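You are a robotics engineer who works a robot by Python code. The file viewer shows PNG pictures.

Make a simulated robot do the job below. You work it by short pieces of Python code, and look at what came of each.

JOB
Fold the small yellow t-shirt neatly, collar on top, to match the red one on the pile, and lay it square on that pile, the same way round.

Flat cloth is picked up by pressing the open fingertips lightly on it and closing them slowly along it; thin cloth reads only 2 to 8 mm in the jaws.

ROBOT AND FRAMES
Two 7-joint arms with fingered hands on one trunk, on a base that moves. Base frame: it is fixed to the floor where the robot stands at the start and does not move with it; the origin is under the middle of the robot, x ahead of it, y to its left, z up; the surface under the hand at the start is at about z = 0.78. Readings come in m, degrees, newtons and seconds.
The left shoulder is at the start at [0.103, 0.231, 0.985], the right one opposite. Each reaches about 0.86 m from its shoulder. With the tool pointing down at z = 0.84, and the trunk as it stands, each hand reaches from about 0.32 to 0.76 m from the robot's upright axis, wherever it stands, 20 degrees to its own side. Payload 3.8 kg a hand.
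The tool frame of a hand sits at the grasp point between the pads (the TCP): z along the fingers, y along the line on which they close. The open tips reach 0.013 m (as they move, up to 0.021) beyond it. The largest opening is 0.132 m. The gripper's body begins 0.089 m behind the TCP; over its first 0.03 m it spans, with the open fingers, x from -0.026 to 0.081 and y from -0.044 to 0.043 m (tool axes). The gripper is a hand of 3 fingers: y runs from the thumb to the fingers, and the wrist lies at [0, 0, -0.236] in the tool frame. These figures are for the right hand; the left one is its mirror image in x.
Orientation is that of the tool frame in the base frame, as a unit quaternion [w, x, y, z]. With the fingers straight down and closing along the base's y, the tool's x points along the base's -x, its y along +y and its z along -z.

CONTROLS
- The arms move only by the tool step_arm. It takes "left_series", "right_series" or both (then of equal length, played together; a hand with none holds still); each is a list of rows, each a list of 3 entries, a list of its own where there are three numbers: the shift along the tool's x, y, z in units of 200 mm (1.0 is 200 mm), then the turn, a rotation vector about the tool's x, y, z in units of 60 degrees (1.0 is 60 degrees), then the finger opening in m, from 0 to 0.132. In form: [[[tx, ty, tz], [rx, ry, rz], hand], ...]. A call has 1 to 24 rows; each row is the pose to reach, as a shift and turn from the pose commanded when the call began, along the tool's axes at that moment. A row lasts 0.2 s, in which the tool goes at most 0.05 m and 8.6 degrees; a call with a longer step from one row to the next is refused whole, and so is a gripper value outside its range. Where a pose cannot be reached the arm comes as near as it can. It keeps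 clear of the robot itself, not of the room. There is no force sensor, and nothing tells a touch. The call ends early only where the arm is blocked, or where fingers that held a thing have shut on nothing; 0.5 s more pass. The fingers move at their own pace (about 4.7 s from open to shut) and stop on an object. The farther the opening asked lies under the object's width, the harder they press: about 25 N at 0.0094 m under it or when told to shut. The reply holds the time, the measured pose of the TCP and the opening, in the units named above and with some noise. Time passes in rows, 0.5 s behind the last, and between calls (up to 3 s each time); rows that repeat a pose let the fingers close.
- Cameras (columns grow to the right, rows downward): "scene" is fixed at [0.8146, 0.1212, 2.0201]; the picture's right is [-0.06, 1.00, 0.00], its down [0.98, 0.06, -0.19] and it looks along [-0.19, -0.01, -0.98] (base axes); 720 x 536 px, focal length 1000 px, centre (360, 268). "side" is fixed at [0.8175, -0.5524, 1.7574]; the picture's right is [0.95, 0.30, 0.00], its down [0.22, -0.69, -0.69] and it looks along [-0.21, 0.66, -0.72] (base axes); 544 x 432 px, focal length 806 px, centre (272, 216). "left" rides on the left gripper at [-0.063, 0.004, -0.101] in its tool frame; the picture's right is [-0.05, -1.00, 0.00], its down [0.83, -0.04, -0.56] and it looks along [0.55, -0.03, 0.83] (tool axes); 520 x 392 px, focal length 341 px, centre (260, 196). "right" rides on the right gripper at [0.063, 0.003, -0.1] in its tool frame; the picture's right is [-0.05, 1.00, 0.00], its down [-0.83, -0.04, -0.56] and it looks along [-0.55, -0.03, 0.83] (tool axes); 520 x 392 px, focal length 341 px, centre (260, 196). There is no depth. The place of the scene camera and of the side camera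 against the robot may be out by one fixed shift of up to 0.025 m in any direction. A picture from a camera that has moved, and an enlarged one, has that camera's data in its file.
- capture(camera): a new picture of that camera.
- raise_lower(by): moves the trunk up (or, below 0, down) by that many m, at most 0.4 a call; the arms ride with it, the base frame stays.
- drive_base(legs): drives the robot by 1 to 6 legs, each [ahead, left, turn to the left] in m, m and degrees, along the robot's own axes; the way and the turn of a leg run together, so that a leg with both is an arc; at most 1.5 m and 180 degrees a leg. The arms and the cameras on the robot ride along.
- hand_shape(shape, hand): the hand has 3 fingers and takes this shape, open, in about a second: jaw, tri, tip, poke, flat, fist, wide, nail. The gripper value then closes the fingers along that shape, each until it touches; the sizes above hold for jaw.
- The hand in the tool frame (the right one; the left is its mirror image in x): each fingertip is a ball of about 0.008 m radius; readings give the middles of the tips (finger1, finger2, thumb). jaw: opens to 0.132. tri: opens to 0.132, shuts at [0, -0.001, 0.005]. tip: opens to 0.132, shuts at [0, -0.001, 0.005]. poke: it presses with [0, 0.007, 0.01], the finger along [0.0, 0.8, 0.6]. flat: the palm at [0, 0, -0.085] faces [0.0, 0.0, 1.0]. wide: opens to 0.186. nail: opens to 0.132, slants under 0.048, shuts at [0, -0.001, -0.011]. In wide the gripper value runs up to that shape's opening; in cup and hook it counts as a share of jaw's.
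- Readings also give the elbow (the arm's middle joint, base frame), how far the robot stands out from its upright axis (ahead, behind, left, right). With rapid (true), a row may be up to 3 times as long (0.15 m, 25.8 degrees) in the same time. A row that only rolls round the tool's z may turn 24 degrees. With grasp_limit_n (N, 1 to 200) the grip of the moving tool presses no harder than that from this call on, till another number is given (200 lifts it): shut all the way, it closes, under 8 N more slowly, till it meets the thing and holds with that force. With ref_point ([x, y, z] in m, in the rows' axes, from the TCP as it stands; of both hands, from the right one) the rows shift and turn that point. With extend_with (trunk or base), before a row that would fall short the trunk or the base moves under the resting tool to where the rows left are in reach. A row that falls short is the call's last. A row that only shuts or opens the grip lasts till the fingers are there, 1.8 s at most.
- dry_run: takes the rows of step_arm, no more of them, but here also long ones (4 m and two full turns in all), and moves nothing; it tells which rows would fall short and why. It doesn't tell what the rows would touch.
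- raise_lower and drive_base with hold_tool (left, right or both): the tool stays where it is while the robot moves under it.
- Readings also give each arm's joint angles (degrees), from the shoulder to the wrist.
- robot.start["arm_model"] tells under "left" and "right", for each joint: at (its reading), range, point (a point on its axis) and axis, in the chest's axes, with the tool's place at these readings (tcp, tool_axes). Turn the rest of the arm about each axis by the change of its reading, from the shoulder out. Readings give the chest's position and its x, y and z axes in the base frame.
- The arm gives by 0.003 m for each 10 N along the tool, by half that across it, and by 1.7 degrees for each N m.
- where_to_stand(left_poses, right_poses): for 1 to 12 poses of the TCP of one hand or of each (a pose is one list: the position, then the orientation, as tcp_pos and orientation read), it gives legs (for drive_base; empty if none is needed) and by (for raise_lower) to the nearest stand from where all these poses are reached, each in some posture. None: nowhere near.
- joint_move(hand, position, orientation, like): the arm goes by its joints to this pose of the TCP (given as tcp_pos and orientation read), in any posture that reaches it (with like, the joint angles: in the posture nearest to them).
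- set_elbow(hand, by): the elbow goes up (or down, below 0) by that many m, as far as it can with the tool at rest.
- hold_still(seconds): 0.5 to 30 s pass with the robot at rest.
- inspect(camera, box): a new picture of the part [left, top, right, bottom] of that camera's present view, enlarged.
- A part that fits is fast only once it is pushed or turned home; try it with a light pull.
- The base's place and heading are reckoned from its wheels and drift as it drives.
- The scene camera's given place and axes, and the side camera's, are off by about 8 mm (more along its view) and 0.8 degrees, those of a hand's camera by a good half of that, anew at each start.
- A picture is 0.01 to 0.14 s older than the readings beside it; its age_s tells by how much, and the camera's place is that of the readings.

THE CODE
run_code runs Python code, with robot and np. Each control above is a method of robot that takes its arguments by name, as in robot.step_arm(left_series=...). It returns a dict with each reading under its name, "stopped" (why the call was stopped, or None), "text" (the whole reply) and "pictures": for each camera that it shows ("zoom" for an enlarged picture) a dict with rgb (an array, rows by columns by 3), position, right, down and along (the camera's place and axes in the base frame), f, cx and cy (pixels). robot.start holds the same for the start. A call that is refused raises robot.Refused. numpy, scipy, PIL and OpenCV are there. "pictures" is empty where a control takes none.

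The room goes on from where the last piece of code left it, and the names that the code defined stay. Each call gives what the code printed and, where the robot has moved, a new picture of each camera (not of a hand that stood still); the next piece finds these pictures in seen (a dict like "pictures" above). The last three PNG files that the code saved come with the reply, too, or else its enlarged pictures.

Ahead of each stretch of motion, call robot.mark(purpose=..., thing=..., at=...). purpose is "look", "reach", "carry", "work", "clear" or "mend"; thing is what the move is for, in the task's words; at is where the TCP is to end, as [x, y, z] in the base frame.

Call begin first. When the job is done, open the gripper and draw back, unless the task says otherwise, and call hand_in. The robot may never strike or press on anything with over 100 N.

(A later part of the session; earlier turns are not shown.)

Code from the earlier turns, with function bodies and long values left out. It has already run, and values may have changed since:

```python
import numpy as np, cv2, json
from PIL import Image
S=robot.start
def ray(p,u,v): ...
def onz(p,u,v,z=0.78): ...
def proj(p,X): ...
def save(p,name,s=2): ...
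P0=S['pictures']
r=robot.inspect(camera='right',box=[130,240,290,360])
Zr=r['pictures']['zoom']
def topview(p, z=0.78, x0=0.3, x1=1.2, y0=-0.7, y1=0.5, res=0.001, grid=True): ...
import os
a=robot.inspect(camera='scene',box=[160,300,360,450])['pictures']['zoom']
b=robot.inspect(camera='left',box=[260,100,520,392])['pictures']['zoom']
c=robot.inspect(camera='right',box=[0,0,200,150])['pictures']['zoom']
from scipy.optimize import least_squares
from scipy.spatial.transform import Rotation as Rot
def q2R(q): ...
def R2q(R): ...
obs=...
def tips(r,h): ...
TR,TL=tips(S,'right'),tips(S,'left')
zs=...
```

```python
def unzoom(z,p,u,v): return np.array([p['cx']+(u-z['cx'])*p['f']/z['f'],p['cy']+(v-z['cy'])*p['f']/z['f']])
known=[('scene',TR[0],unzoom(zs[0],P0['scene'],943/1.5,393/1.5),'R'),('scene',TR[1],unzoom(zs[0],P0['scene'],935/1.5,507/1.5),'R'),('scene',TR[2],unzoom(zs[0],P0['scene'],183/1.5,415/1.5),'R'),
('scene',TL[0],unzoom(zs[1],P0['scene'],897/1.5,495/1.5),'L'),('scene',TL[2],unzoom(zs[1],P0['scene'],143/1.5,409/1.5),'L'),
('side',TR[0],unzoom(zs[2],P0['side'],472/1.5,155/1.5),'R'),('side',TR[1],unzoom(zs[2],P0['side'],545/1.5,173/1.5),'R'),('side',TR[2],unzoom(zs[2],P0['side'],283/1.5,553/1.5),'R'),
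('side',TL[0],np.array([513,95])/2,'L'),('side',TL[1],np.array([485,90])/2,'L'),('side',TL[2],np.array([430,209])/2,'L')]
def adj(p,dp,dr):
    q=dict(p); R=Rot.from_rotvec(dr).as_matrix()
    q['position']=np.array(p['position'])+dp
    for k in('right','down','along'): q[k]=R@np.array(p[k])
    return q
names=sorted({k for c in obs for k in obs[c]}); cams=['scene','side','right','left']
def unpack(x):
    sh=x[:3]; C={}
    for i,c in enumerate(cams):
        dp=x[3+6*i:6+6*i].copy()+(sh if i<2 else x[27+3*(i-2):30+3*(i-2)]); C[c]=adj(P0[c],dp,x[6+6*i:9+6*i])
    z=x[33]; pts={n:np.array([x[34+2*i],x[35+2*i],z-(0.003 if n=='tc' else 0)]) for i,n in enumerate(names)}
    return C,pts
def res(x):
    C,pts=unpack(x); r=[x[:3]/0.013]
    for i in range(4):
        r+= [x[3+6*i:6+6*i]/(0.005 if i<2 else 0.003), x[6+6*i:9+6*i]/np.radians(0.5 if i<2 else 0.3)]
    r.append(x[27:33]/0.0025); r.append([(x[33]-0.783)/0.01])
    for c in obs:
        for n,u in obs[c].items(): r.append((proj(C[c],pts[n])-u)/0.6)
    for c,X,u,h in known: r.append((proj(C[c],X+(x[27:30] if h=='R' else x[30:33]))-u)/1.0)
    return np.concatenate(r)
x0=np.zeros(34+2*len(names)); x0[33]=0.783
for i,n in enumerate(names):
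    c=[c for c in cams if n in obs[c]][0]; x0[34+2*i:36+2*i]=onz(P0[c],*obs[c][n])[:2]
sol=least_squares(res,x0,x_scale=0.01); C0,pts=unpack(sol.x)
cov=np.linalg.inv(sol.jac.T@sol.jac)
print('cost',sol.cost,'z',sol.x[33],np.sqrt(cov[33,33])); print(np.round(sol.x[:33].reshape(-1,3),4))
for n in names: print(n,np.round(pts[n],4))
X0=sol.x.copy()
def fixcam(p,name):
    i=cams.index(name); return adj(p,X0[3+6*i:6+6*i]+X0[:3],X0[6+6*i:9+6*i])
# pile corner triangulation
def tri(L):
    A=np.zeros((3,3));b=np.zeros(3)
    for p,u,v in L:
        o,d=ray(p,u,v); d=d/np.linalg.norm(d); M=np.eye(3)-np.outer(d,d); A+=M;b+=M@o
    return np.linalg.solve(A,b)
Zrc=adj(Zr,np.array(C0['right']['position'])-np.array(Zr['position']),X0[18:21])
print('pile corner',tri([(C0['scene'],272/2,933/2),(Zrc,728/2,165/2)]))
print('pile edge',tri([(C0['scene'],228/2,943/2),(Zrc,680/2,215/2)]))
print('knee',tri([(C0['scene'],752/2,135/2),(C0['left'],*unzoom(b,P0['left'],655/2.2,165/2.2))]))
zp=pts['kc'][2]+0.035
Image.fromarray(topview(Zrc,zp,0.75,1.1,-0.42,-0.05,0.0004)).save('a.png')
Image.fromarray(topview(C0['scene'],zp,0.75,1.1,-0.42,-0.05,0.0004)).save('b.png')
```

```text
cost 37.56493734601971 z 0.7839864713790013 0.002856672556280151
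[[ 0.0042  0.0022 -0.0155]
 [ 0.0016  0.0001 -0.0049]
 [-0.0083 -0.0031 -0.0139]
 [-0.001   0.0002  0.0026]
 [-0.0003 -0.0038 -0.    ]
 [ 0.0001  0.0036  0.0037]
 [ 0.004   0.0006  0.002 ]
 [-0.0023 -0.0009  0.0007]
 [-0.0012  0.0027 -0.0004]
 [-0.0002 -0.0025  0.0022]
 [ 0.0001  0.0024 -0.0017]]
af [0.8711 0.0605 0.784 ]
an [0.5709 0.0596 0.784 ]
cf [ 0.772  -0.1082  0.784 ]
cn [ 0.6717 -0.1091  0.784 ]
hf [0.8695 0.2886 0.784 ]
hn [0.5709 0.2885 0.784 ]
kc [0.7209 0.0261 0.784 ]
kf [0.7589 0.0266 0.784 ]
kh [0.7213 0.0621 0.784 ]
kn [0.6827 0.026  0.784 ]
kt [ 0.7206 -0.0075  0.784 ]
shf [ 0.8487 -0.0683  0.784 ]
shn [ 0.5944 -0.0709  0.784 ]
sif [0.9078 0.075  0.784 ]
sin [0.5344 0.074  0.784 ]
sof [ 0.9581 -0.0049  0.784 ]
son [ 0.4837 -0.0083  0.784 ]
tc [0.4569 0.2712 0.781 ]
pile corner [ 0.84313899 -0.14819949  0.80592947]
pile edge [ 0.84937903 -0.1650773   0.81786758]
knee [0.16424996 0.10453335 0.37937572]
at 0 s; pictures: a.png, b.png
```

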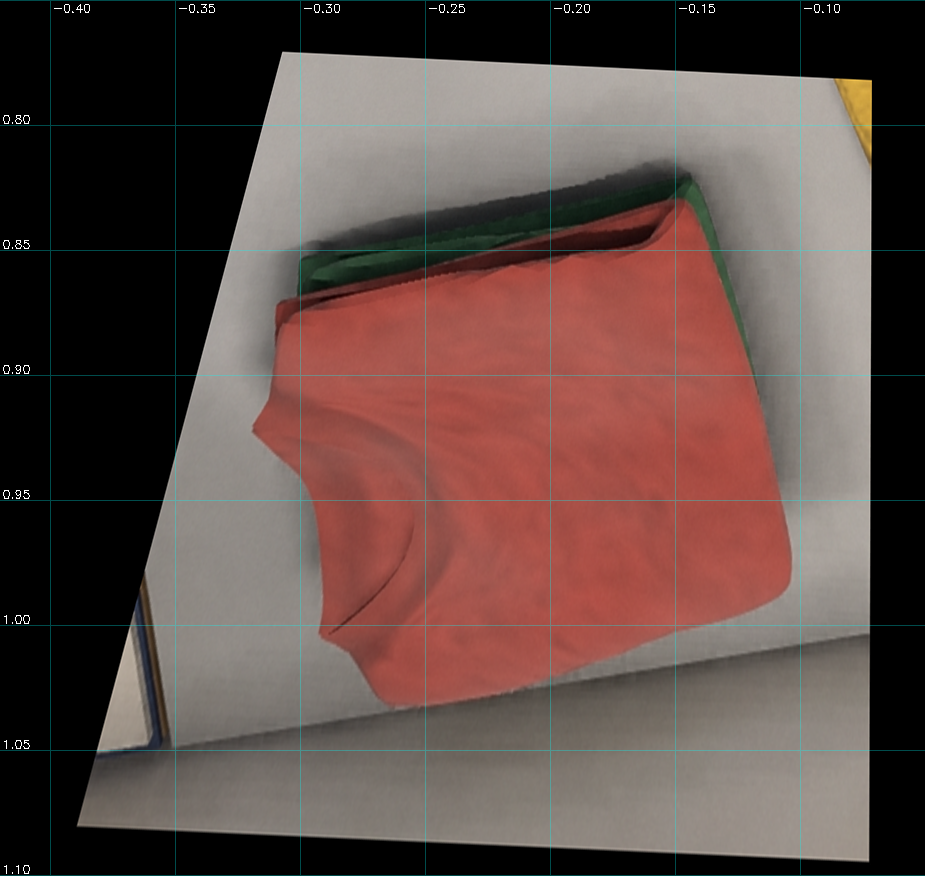

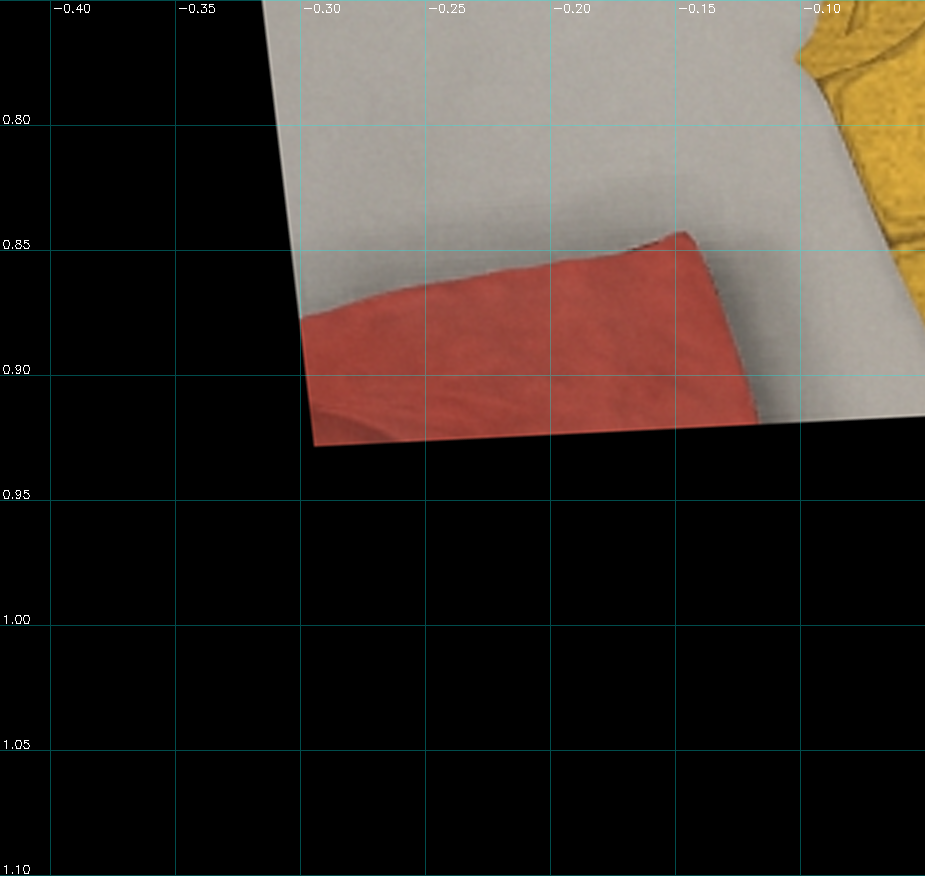

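```python
AM=S['arm_model']
def fk(h,q,full=False):
    m=AM[h]; R=np.eye(3); t=np.zeros(3); P=[]
    for i in range(7):
        p=np.array(m['point'][i]); a=np.array(m['axis'][i]); a=a/np.linalg.norm(a)
        P.append(R@p+t)
        Ri=Rot.from_rotvec(a*np.radians(q[i]-m['at'][i])).as_matrix()
        t=R@(p-Ri@p)+t; R=R@Ri
    out=(R@np.array(m['tcp'])+t, R@np.array(m['tool_axes']).T)
    return out+(np.array(P),) if full else out
def chest(bx,by,hd):
    Rz=Rot.from_euler('z',hd,degrees=True).as_matrix()
    return Rz@np.array([0.059,0,0.9669])+[bx,by,0], Rz@np.array(S['chest axes']).T
def ik(h,p,R,ch,q0,w=0.0005):
    cp,cR=ch; pl=cR.T@(np.array(p)-cp); Rl=cR.T@R; rg=np.array(AM[h]['range'])
    q0=np.clip(q0,rg[:,0]+1.1,rg[:,1]-1.1)
    def f(q):
        a,B=fk(h,q); return np.concatenate([(a-pl)*100,Rot.from_matrix(B@Rl.T).as_rotvec()*20,(q-q0)*w])
    s=least_squares(f,q0,bounds=(rg[:,0]+1,rg[:,1]-1)); r=f(s.x)
    P=fk(h,s.x,True)[2]@cR.T+cp
    return s.x,np.linalg.norm(r[:3])/100,np.degrees(np.linalg.norm(r[3:6])/20),P
R0=q2R([0,0,1,0])
def ori(yaw=0,ty=0,tx=0,hd=0):
    # yaw about the vertical, then lean: ty>0 fingers point to +x, tx>0 fingers point to +y, then whole thing turned by hd
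    return (Rot.from_euler('z',hd,degrees=True)*Rot.from_euler('x',tx,degrees=True)*Rot.from_euler('y',-ty,degrees=True)*Rot.from_euler('z',yaw,degrees=True)).as_matrix()@R0
print(np.round(ori(90,35),2))
for base in [(0.12,0.08,0),(0.16,0.08,0)]:
  print(base)
  for h,y in (('right',-0.072),('left',0.27)):
    q=np.array(S[h+'_joint angles'])
    for p,R in [((0.6,y,0.95),ori(45)),((0.639,y,0.795),ori(90)),((0.64,y,0.95),ori(90,20)),((0.64,y,1.13),ori(90,35)),((0.82,y,0.96),ori(90,35)),((0.65,y,0.80),ori(90,40))]:
        q,e,er,P=ik(h,p,R,chest(*base),q); print(h,p,np.round(q),round(e,4),round(er,1),np.round(P[3],2))
z=robot.inspect(camera='side',box=[180,0,320,120])['pictures']['zoom']; save(z,'a.png',1.5)
z=robot.inspect(camera='side',box=[344,0,544,160])['pictures']['zoom']; save(z,'b.png',1.5)
```

```text
[[-0.   -0.82  0.57]
 [-1.    0.   -0.  ]
 [-0.   -0.57 -0.82]]
(0.12, 0.08, 0)
right (0.6, -0.072, 0.95) [149.  70. -84. 102. 118. -99. -69.] 0.0 0.0 [ 0.46 -0.33  1.12]
right (0.639, -0.072, 0.795) [ 132.   68.  -88.  105.  104.  -84. -115.] 0.0 0.0 [ 0.49 -0.33  1.05]
right (0.64, -0.072, 0.95) [ 148.   74.  -80.  112.  101.  -92. -109.] 0.0 0.0 [ 0.45 -0.34  1.12]
right (0.64, -0.072, 1.13) [ 164.   70.  -75.   99.   99. -103. -116.] 0.0 0.0 [ 0.42 -0.32  1.18]
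right (0.82, -0.072, 0.96) [ 143.   63.  -85.   85.   83.  -78. -125.] 0.0 0.0 [ 0.49 -0.29  1.1 ]
right (0.65, -0.072, 0.8) [127.  75. -87. 137.  55. -80. -83.] 0.0 0.0 [ 0.46 -0.36  1.04]
left (0.6, 0.27, 0.95) [ 165.   75. -107.  103.  -56.   92.   11.] 0.0 0.0 [0.41 0.5  1.16]
left (0.639, 0.27, 0.795) [ 153.   70. -118.  106.  -66.   70.   55.] 0.0 0.0 [0.46 0.49 1.12]
left (0.64, 0.27, 0.95) [ 169.   79. -109.  114.  -73.   79.   63.] 0.0 0.0 [0.39 0.52 1.16]
left (0.64, 0.27, 1.13) [169.  76. -83. 100. -79. 100.  59.] 0.0 0.0 [0.39 0.51 1.18]
left (0.82, 0.27, 0.96) [146.  68. -91.  86. -94.  74.  52.] 0.0 0.0 [0.47 0.48 1.11]
left (0.65, 0.27, 0.8) [ 131.   83.  -94.  139. -126.   74.   94.] 0.0 0.0 [0.43 0.55 1.05]
(0.16, 0.08, 0)
right (0.6, -0.072, 0.95) [151.  74. -83. 111. 121. -98. -64.] 0.0 0.0 [ 0.48 -0.34  1.13]
right (0.639, -0.072, 0.795) [ 133.   71.  -88.  115.  104.  -83. -109.] 0.0 0.0 [ 0.51 -0.34  1.06]
right (0.64, -0.072, 0.95) [ 149.   77.  -79.  120.  103.  -92. -104.] 0.0 0.0 [ 0.47 -0.35  1.12]
right (0.64, -0.072, 1.13) [ 166.   72.  -73.  105.  103. -105. -111.] 0.0 0.0 [ 0.45 -0.33  1.18]
right (0.82, -0.072, 0.96) [ 144.   67.  -84.   95.   83.  -80. -119.] 0.0 0.0 [ 0.52 -0.31  1.1 ]
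right (0.65, -0.072, 0.8) [ 169.   64. -136.  143.   54.  -59.  -59.] 0.002 0.5 [ 0.48 -0.29  1.18]
left (0.6, 0.27, 0.95) [ 169.   79. -107.  112.  -55.   92.   16.] 0.0 0.0 [0.44 0.52 1.16]
left (0.639, 0.27, 0.795) [ 155.   74. -119.  116.  -68.   69.   61.] 0.0 0.0 [0.48 0.5  1.13]
left (0.64, 0.27, 0.95) [ 169.   83. -105.  122.  -73.   83.   69.] 0.0 0.0 [0.42 0.54 1.15]
left (0.64, 0.27, 1.13) [169.  79. -77. 106. -76. 104.  64.] 0.0 0.0 [0.42 0.52 1.17]
left (0.82, 0.27, 0.96) [146.  72. -88.  97. -95.  77.  57.] 0.0 0.0 [0.5  0.5  1.11]
left (0.65, 0.27, 0.8) [ 169.   74. -138.  143. -126.   58.  111.] 0.0069 1.9 [0.45 0.5  1.16]
at 0 s; pictures: a.png, b.png
```

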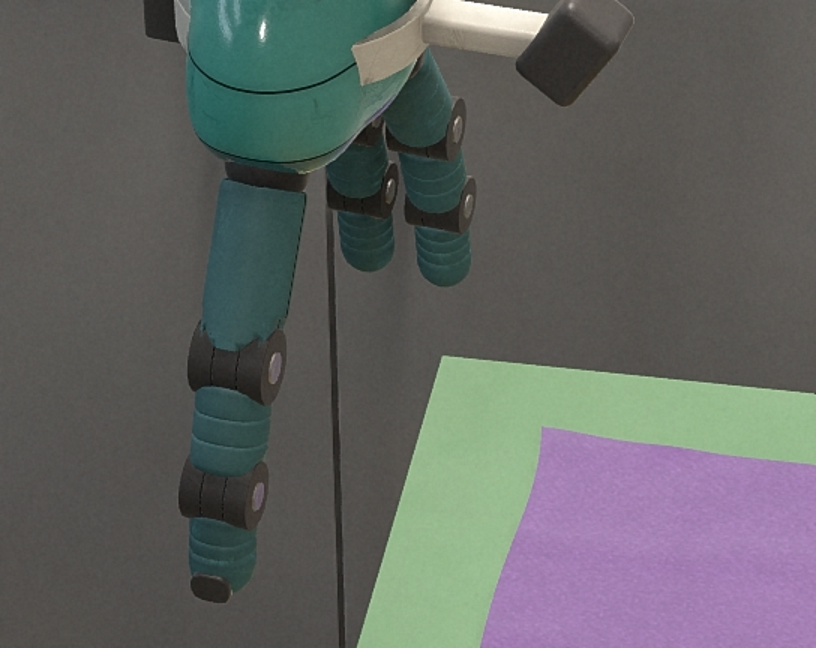

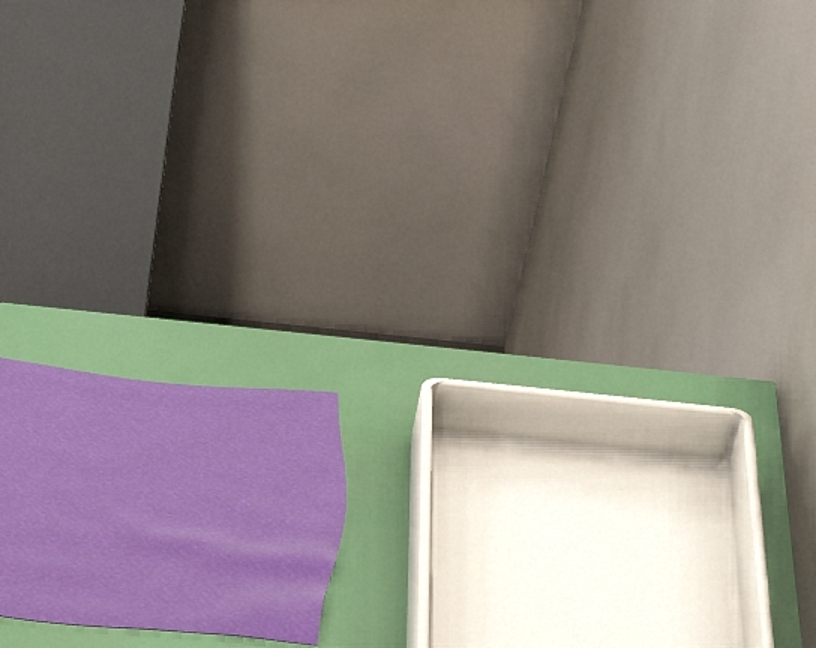

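```python
from scipy.spatial.transform import Slerp
from scipy.interpolate import CubicSpline
CMD={}; LOG=[]
def sync(r,hands=('left','right')):
    for h in hands: CMD[h]=[np.array(r[h+'_tcp_pos']),q2R(r[h+'_orientation']),CMD[h][2] if h in CMD else 0.132]
def rows(h,poses):
    p0,Rc,_=CMD[h]; out=[]
    for p,R,w in poses:
        out.append([(Rc.T@(np.array(p)-p0)/0.2).tolist(),(np.degrees(Rot.from_matrix(Rc.T@R).as_rotvec())/60).tolist(),float(w)])
    return out
def show(r):
    print('t',r['t'],'stopped',r['stopped'],'base',r['robot x, y, heading'],'chest',r['chest position'])
    for h in('left','right'):
        print(h,r[h+'_tcp_pos'],'err',np.round((np.array(r[h+'_tcp_pos'])-CMD[h][0])*1000,1),'ang',np.round(np.degrees(Rot.from_matrix(q2R(r[h+'_orientation'])@CMD[h][1].T).as_rotvec()),1),'w',r[h+'_width'],r[h+'_fingertips'],r[h+'_joint angles'])
def go(L=None,Rr=None,dry=False,**kw):
    a={}
    if L is not None: a['left_series']=rows('left',L)
    if Rr is not None: a['right_series']=rows('right',Rr)
    if dry: 
        r=robot.dry_run(**a); print(r['text'][:1500]); return r
    r=robot.step_arm(**a,**kw)
    if L is not None: CMD['left']=[np.array(L[-1][0]),L[-1][1],L[-1][2]]
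    if Rr is not None: CMD['right']=[np.array(Rr[-1][0]),Rr[-1][1],Rr[-1][2]]
    LOG.append(r); show(r); return r
def ease(n): 
    s=np.arange(1,n+1)/n; return 0.35*s+0.65*(3*s**2-2*s**3)
def line(h,p,R,w,n,via=None,start=None):
    p0,Ra,w0=start if start is not None else CMD[h]; sl=Slerp([0,1],Rot.from_matrix([Ra,R])); out=[]; p=np.array(p)
    for i,s in enumerate(ease(n)):
        s=min(s,1.0)
        pp=p0+(p-p0)*s if via is None else (1-s)**2*p0+2*s*(1-s)*np.array(via)+s*s*p
        out.append((pp,sl(s).as_matrix(),w0+(w-w0)*(i+1)/n))
    return out
robot.mark(purpose='reach',thing='yellow t-shirt',at=[0.639,-0.072,0.85])
r=robot.drive_base(legs=[[0.135,0.09,0]]); sync(r); show(r); print(r['text'][-300:]); LOG.append(r)
Lp=line('left',(0.639,0.268,0.85),ori(90),0.05,17); Rp=line('right',(0.639,-0.070,0.85),ori(90),0.05,17)
go(Lp,Rp,dry=True)
```

```text
t 1.9 stopped None base [0.1373, 0.0857, -0.1] chest [0.1945, 0.0864, 0.967]
left [0.6111, 0.4358, 1.038] err [0. 0. 0.] ang [0. 0. 0.] w 0.1318 [[-0.0115, 0.0739, 0.0053], [0.0124, 0.0736, 0.0052], [0.0003, -0.0753, 0.0034]] [167.8, 89.6, -99.7, 88.4, -63.1, 114.9, -55.2]
right [0.6443, -0.0167, 1.096] err [0. 0. 0.] ang [0. 0. 0.] w 0.1318 [[0.0119, 0.0735, 0.0054], [-0.0119, 0.0738, 0.0046], [-0.0002, -0.0742, 0.0038]] [164.3, 51.7, -87.6, 66.0, 124.0, -115.0, -35.1]
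5.1]
right_elbow: [0.4731, -0.2161, 1.1929]
trunk travel left (down, up): [-0.262, 0.219]
robot x, y, heading: [0.1373, 0.0857, -0.1]
stands out: [0.56, 0.3, 0.55, 0.37]
chest position: [0.1945, 0.0864, 0.967]
chest axes: [[0.8228, -0.0015, -0.5683], [0.0019, 1.0, 0.0002], [0.5683, -0.0012, 0.8228]]
every row is in reach
left fingertips at the last pose, as now bent (base frame): [[0.565, 0.28, 0.845], [0.565, 0.256, 0.845], [0.714, 0.268, 0.846]]
right fingertips at the last pose, as now bent (base frame): [[0.565, -0.081, 0.845], [0.565, -0.057, 0.845], [0.714, -0.069, 0.846]]
at 2 s; pictures: scene, right, left, side
```

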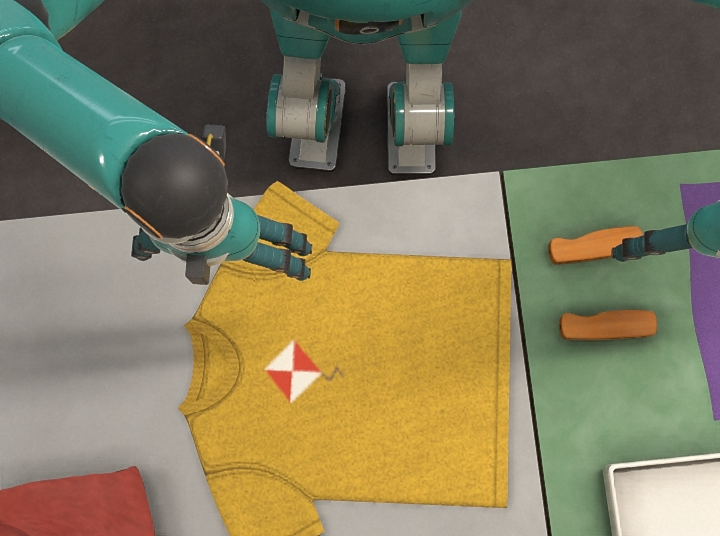

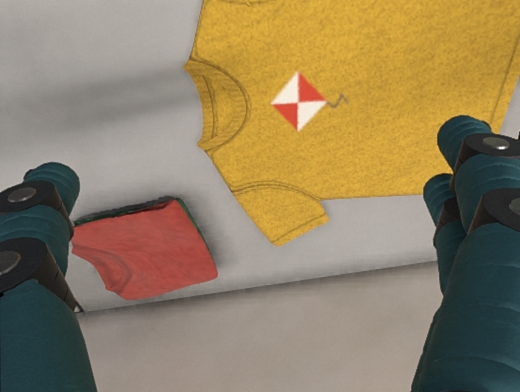

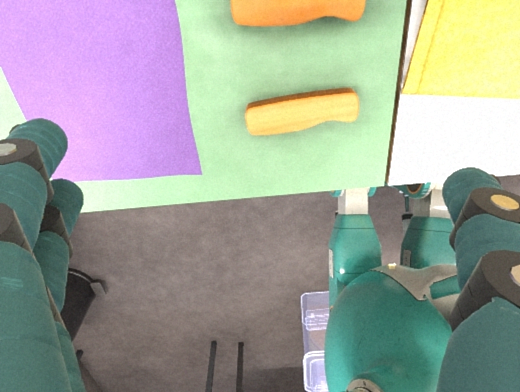

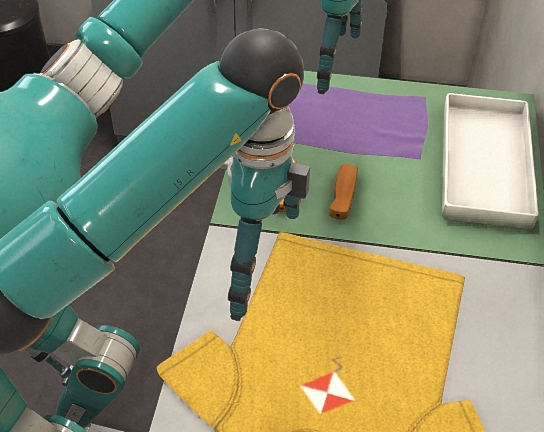

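```python
P1=dict(seen); S1=r
Zr1=robot.inspect(camera='right',box=[60,185,230,312])['pictures']['zoom']
r=go(Lp,Rp); S2=r
```

```text
t 5.8 stopped None base [0.1376, 0.0859, -0.1] chest [0.195, 0.0867, 0.9665]
left [0.6395, 0.2682, 0.8498] err [ 0.5  0.2 -0.2] ang [ 0.  -0.2 -0. ] w 0.0477 [[-0.0121, 0.0312, 0.0053], [0.0119, 0.0308, 0.0054], [-0.0001, -0.0328, 0.0037]] [149.8, 73.8, -103.0, 107.4, -66.4, 82.3, 59.3]
right [0.6392, -0.0692, 0.8498] err [ 0.2  0.8 -0.2] ang [-0.   0.2  0.2] w 0.0456 [[0.0113, 0.0287, 0.0051], [-0.0118, 0.0292, 0.0049], [0.0003, -0.0309, 0.0036]] [134.0, 69.9, -80.6, 106.0, 107.5, -92.2, -114.4]
at 6 s; pictures: scene, right, left, side, 014_zoom.png
```

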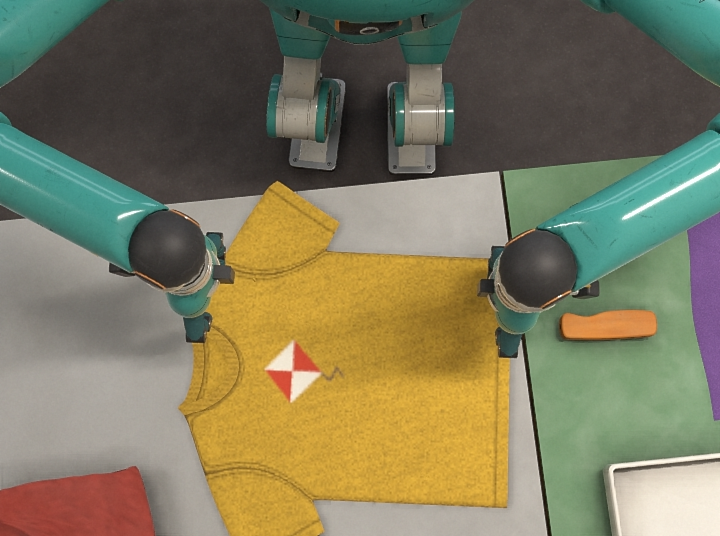

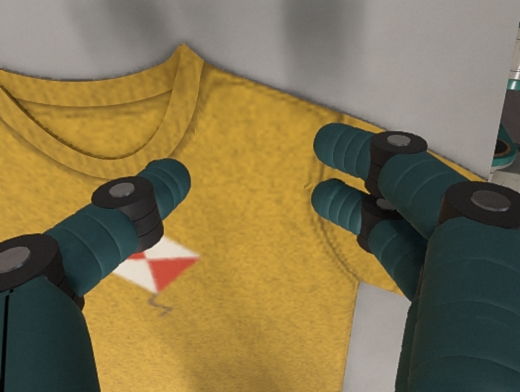

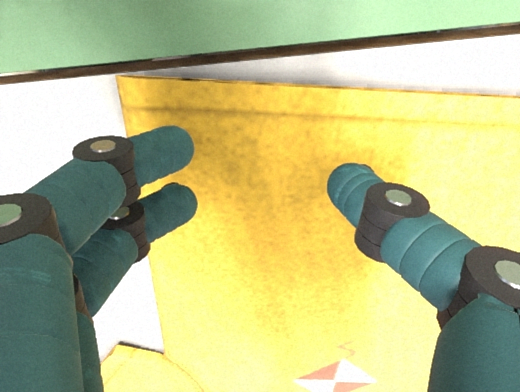

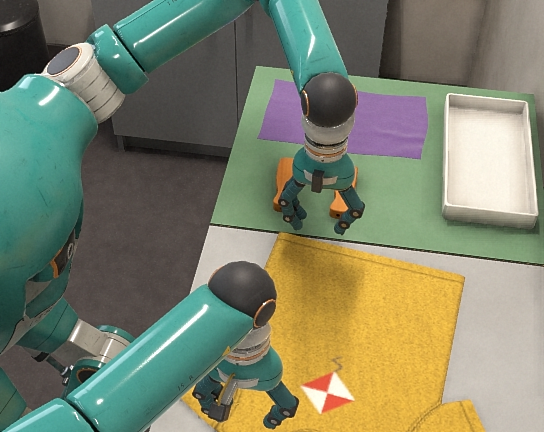

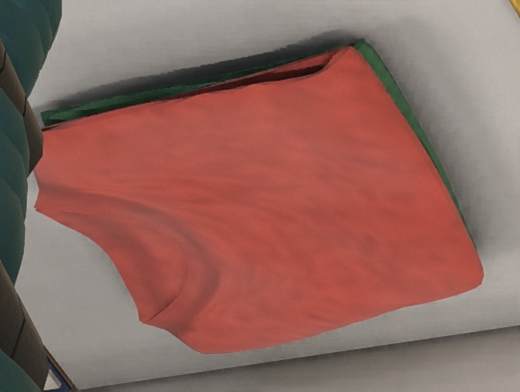

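```python
P2=dict(seen)
for h,n in(('right','a'),('left','b')):
    im=np.ascontiguousarray(np.asarray(P2[h]['rgb']).astype(np.uint8)); im=cv2.resize(im,None,fx=3,fy=3,interpolation=cv2.INTER_CUBIC)
    for k,X in pts.items():
        u=proj(P2[h],X)*3
        if abs(u).max()<3000: cv2.circle(im,(int(u[0]),int(u[1])),3,(0,0,255),-1); cv2.putText(im,k,(int(u[0])+5,int(u[1])),0,0.5,(0,0,255),1); print(h,k,np.round(u))
    for t in tips(S2,h):
        u=proj(P2[h],t)*3; cv2.circle(im,(int(u[0]),int(u[1])),3,(255,0,0),-1); print('tip',np.round(u))
    Image.fromarray(im).save(n+'.png')
```

```text
right af [-138.  905.]
right an [1096.  857.]
right cf [-107.  146.]
right cn [550. 103.]
right hf [ 205. 1314.]
right hn [1019. 1292.]
right kc [436. 779.]
right kf [268. 787.]
right kh [469. 887.]
right kn [607. 772.]
right kt [399. 659.]
right shf [-415.  414.]
right shn [1048.  327.]
right sif [-248.  948.]
right sin [1239.  892.]
right sof [-707.  716.]
right son [1579.  606.]
right tc [1347. 1252.]
tip [1032.  435.]
tip [1021.  604.]
tip [525. 549.]
left af [1547. 1081.]
left an [ 500. 1053.]
left cf [1081. 1325.]
left cn [ 816. 1320.]
left hf [2182.  303.]
left hn [352. 208.]
left kc [1009. 1131.]
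left kf [1134. 1134.]
left kh [1033. 1063.]
left kn [ 884. 1128.]
left kt [ 990. 1187.]
left shf [1317. 1282.]
left shn [ 605. 1269.]
left sif [1698. 1056.]
left sin [ 359. 1019.]
left sof [1713. 1201.]
left son [ 244. 1170.]
left tc [-320.  276.]
tip [514. 434.]
tip [535. 608.]
tip [1058.  556.]
at 6 s; pictures: a.png, b.png
```

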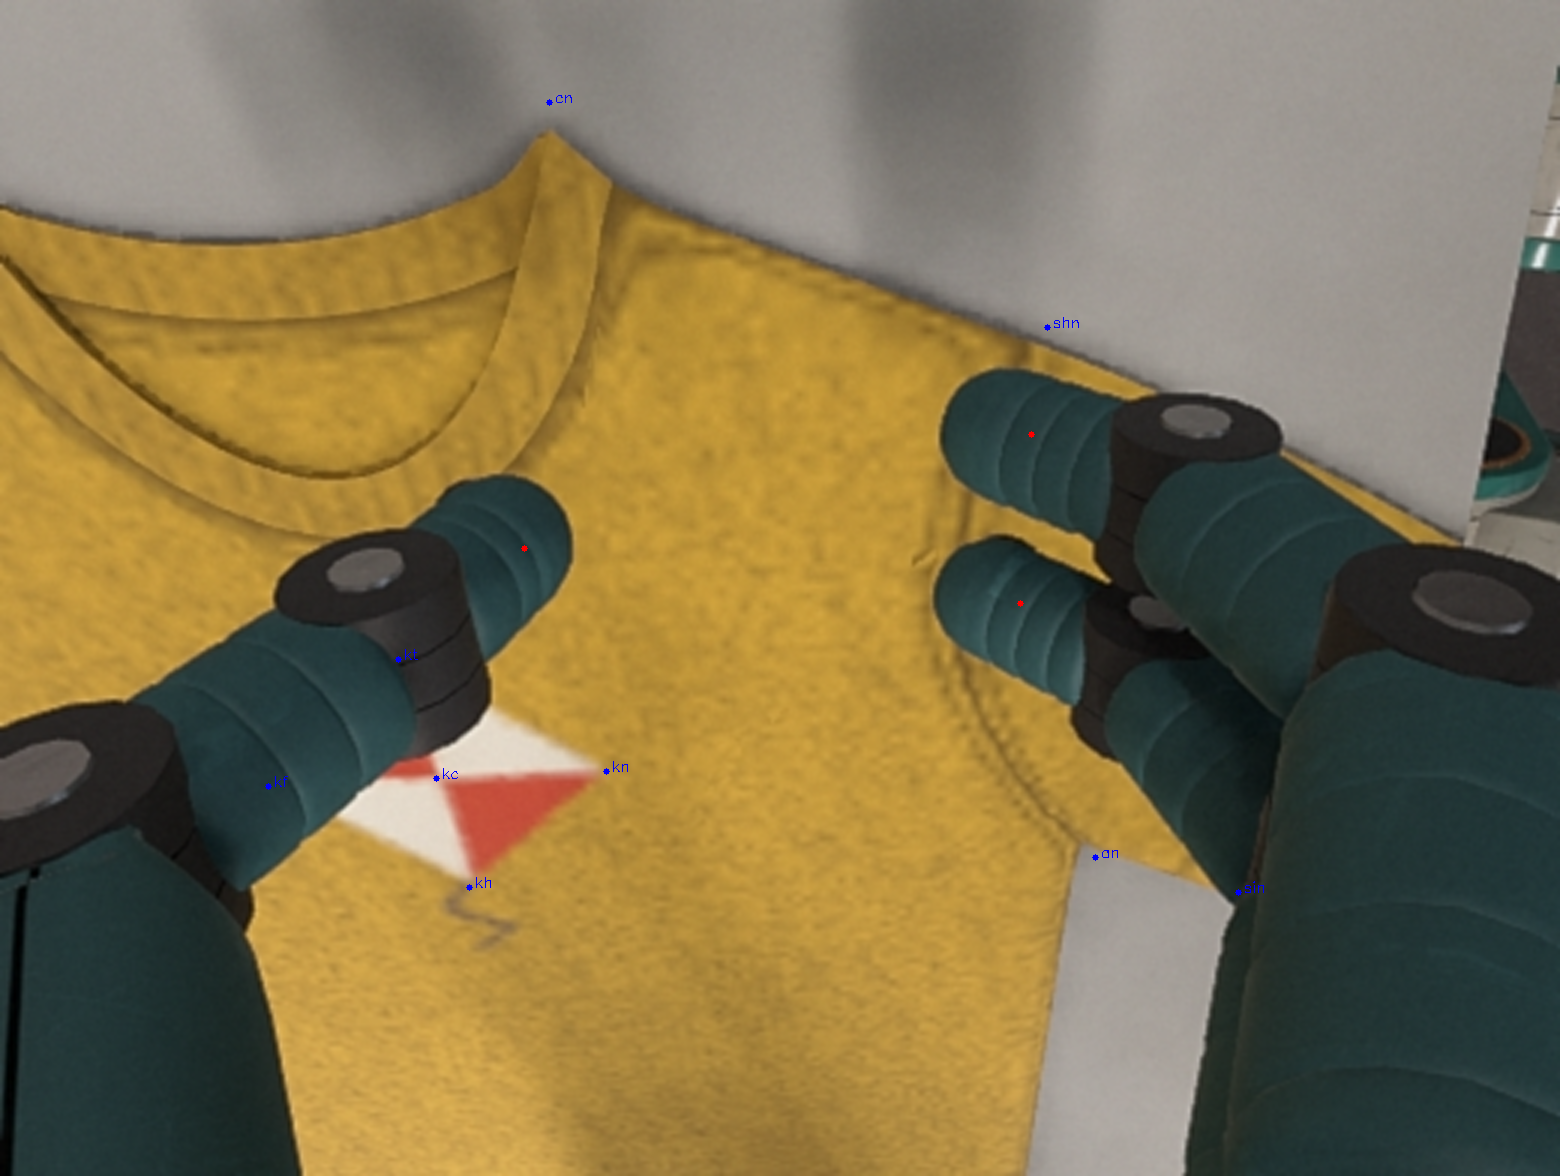

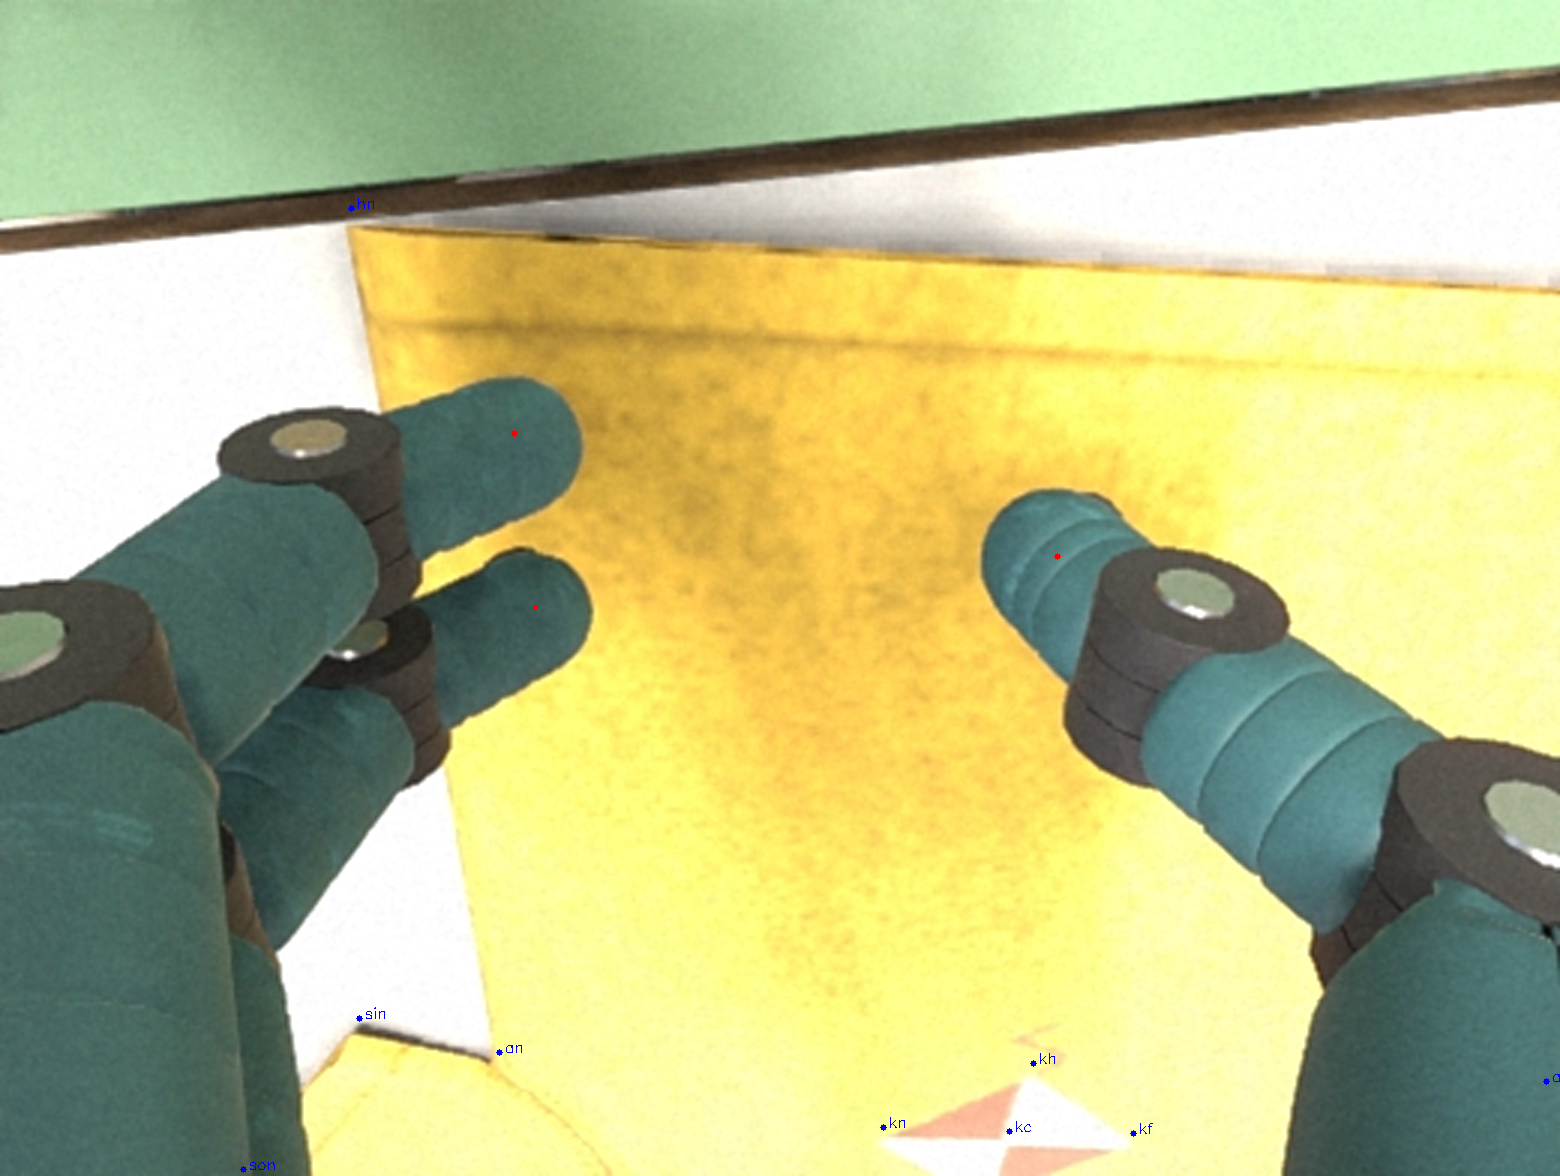

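```python
o2={'right':{k:np.array(v)/3 for k,v in dict(cn=(551,129),shn=(1032,341),kc=(443,779),kn=(602,771),kh=(476,881),an=(1079,844)).items()},
'left':{k:np.array(v)/3 for k,v in dict(hn=(349,226),sin=(354,1034),an=(493,1062),kn=(879,1140),kc=(1003,1139),kf=(1133,1143),kh=(1027,1073)).items()}}
t2={'right':np.array([(1008,436),(997,599),(502,546)])/3,'left':np.array([(513,443),(531,612),(1052,560)])/3}
o1={'right':{k:np.array(v,float) for k,v in dict(kc=(298.7,101.3),kn=(297.5,71),kf=(299,131),kt=(271,103),kh=(326.5,100),cn=(184.5,63),cf=(197.5,144.5),af=(323,199),sif=(328,217),sof=(277,246)).items()}}
MOUNT={}
def mcam(p,r,h,m=None):
    m=MOUNT[h] if m is None else m; R=q2R(r[h+'_orientation']); return adj(p,R@m[:3],R@m[3:6])
for h in('right','left'):
    def f(x):
        c=mcam(P2[h],S2,h,x[:6]); rr=[x[:3]/0.003,x[3:6]/np.radians(0.35),x[6:9]/0.008,x[9:12]/np.radians(0.3)]
        for t,u in zip(tips(S2,h),t2[h]): rr.append((proj(c,t)-u)/1.2)
        tc=np.array(S2[h+'_tcp_pos'])
        for k,u in o2[h].items(): rr.append((proj(c,Rot.from_rotvec(x[9:12]).apply(pts[k]-tc)+tc+x[6:9])-u)/1.5)
        return np.concatenate(rr)
    s=least_squares(f,np.zeros(12),x_scale=0.01); MOUNT[h]=s.x[:6]
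    print(h,round(s.cost,1),np.round(s.x.reshape(-1,3),4),np.round(np.sqrt(np.diag(np.linalg.inv(s.jac.T@s.jac)))[6:9],4))
```

```text
right 3.8 [[ 0.0003  0.0023 -0.0005]
 [-0.0037 -0.0028 -0.0007]
 [-0.0017  0.0047 -0.0049]
 [-0.0015 -0.0023  0.0015]] [0.0007 0.0008 0.0014]
left 2.2 [[-0.0009 -0.0001 -0.0004]
 [ 0.0026 -0.0015 -0.0007]
 [ 0.0001 -0.0013  0.0016]
 [-0.0011  0.001  -0.0015]] [0.0011 0.0009 0.0019]
at 6 s; pictures: none, as the robot has not moved
```

```python
robot.mark(purpose='reach',thing='yellow t-shirt (shoulder and hem on the near fold line)',at=[0.637,-0.062,0.791])
Lp=line('left',(0.639,0.267,0.797),ori(90,-1.3),0.05,7); Rp=line('right',(0.637,-0.062,0.7905),ori(90,-1.3),0.05,7)
r=go(Lp,Rp)
```

```text
t 7.5 stopped None base [0.1376, 0.0859, -0.1] chest [0.1944, 0.0866, 0.9671]
left [0.6395, 0.2671, 0.7976] err [0.5 0.1 0.6] ang [-0.1 -0.2  0. ] w 0.0493 [[-0.0117, 0.0322, 0.0039], [0.0122, 0.0323, 0.0052], [-0.0004, -0.0335, 0.0042]] [144.2, 72.6, -104.6, 108.8, -70.2, 76.8, 60.4]
right [0.6377, -0.0617, 0.7931] err [0.7 0.3 2.6] ang [ 0.  -0.3  0.1] w 0.0496 [[0.0122, 0.0329, 0.0058], [-0.0116, 0.0327, 0.0054], [0.0005, -0.0351, 0.0039]] [129.3, 68.0, -84.0, 107.8, 103.3, -86.1, -112.7]
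at 8 s; pictures: scene, right, left, side
```

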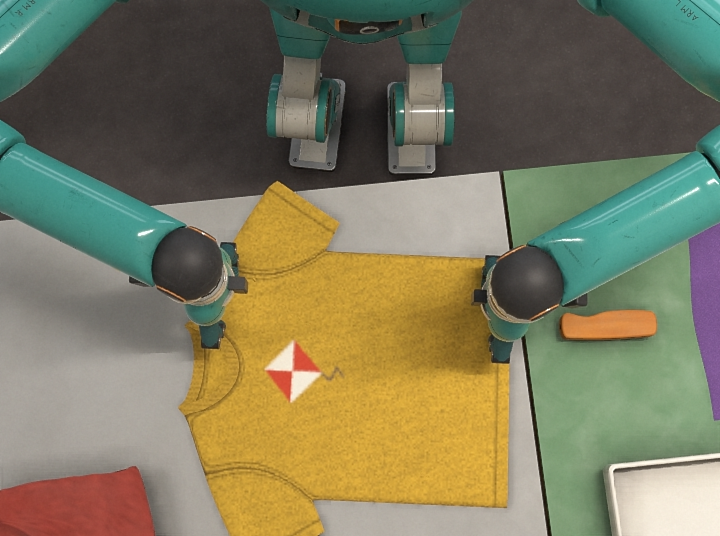

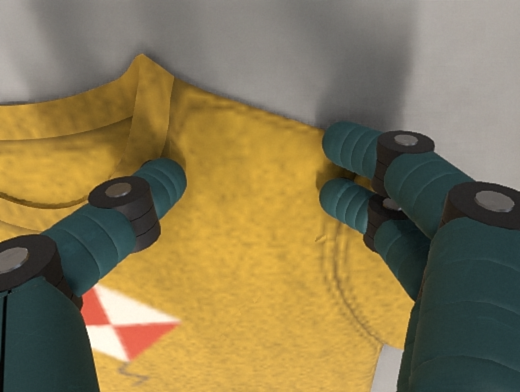

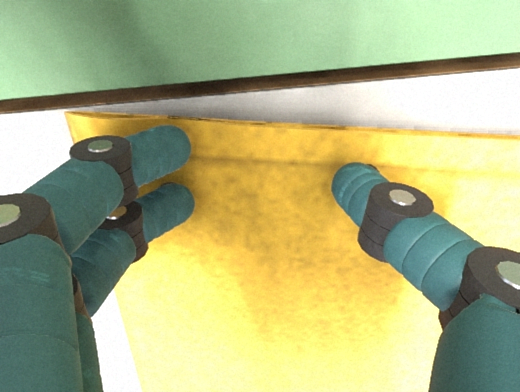

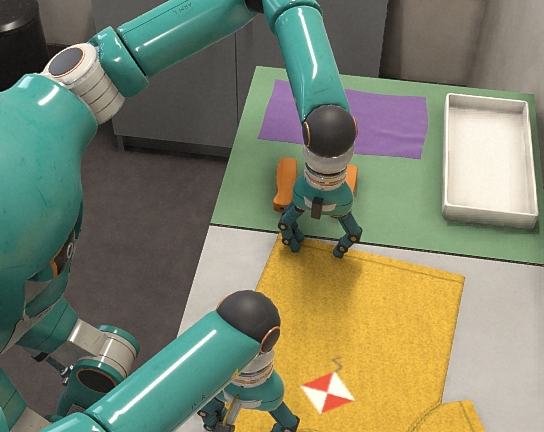

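```python
robot.mark(purpose='reach',thing='yellow t-shirt (pinch shoulder and hem)',at=[0.637,-0.062,0.791])
ws=list(np.linspace(0.05,0,13)[1:])+[0,0]
Lp=[((0.639,0.267,0.7953),ori(90,-1.3),w) for w in ws]; Rp=[((0.637,-0.062,0.791),ori(90,-1.3),w) for w in ws]
r=go(Lp,Rp)
```

```text
t 11.7 stopped None base [0.1376, 0.0859, -0.1] chest [0.1948, 0.0866, 0.967]
left [0.6395, 0.267, 0.7957] err [0.5 0.  0.4] ang [-0.1 -0.2  0. ] w 0.0074 [[-0.0121, 0.0072, 0.0036], [0.012, 0.0058, 0.003], [0.0001, -0.0078, 0.0005]] [144.0, 72.6, -104.6, 108.9, -70.3, 76.6, 60.5]
right [0.6374, -0.0611, 0.7915] err [0.4 0.9 0.5] ang [ 0.  -0.2  0.2] w 0.0084 [[0.0114, 0.0092, 0.0026], [-0.0121, 0.0085, 0.0019], [-0.0007, -0.0054, 0.0002]] [129.2, 68.0, -84.1, 107.9, 103.3, -86.0, -112.6]
at 12 s; pictures: scene, right, left, side
```

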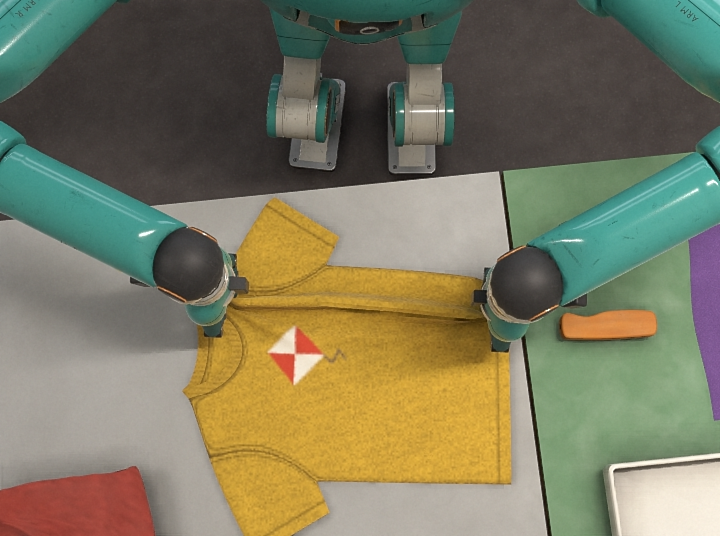

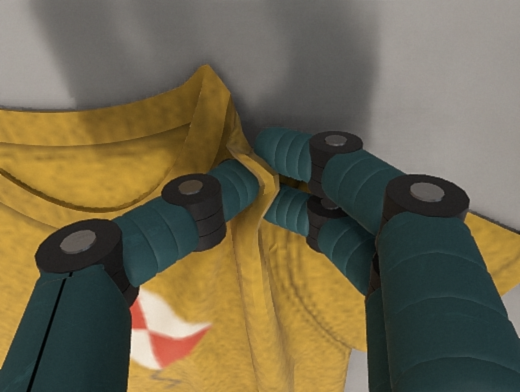

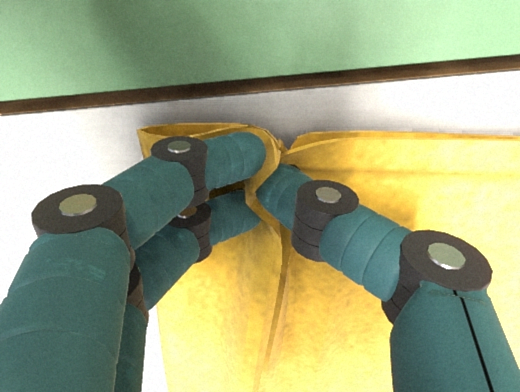

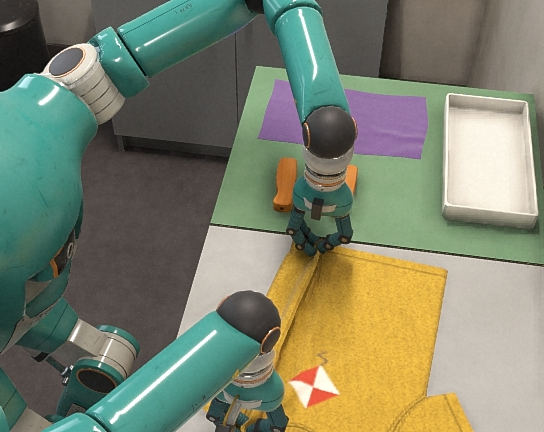

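```python
def sc(p=None): return fixcam(seen['scene'] if p is None else p,'scene')
def sd(p=None): return fixcam(seen['side'] if p is None else p,'side')
z=robot.inspect(camera='scene',box=[120,170,560,536])['pictures']['zoom']
Image.fromarray(topview(sc(z),0.784,0.47,0.95,-0.17,0.35,0.0005)).save('a.png')
save(robot.inspect(camera='left',box=[120,90,380,286])['pictures']['zoom'],'b.png',1.6)
save(robot.inspect(camera='right',box=[130,50,390,246])['pictures']['zoom'],'c.png',1.6)
```

```text
at 12 s; pictures: a.png, b.png, c.png
```

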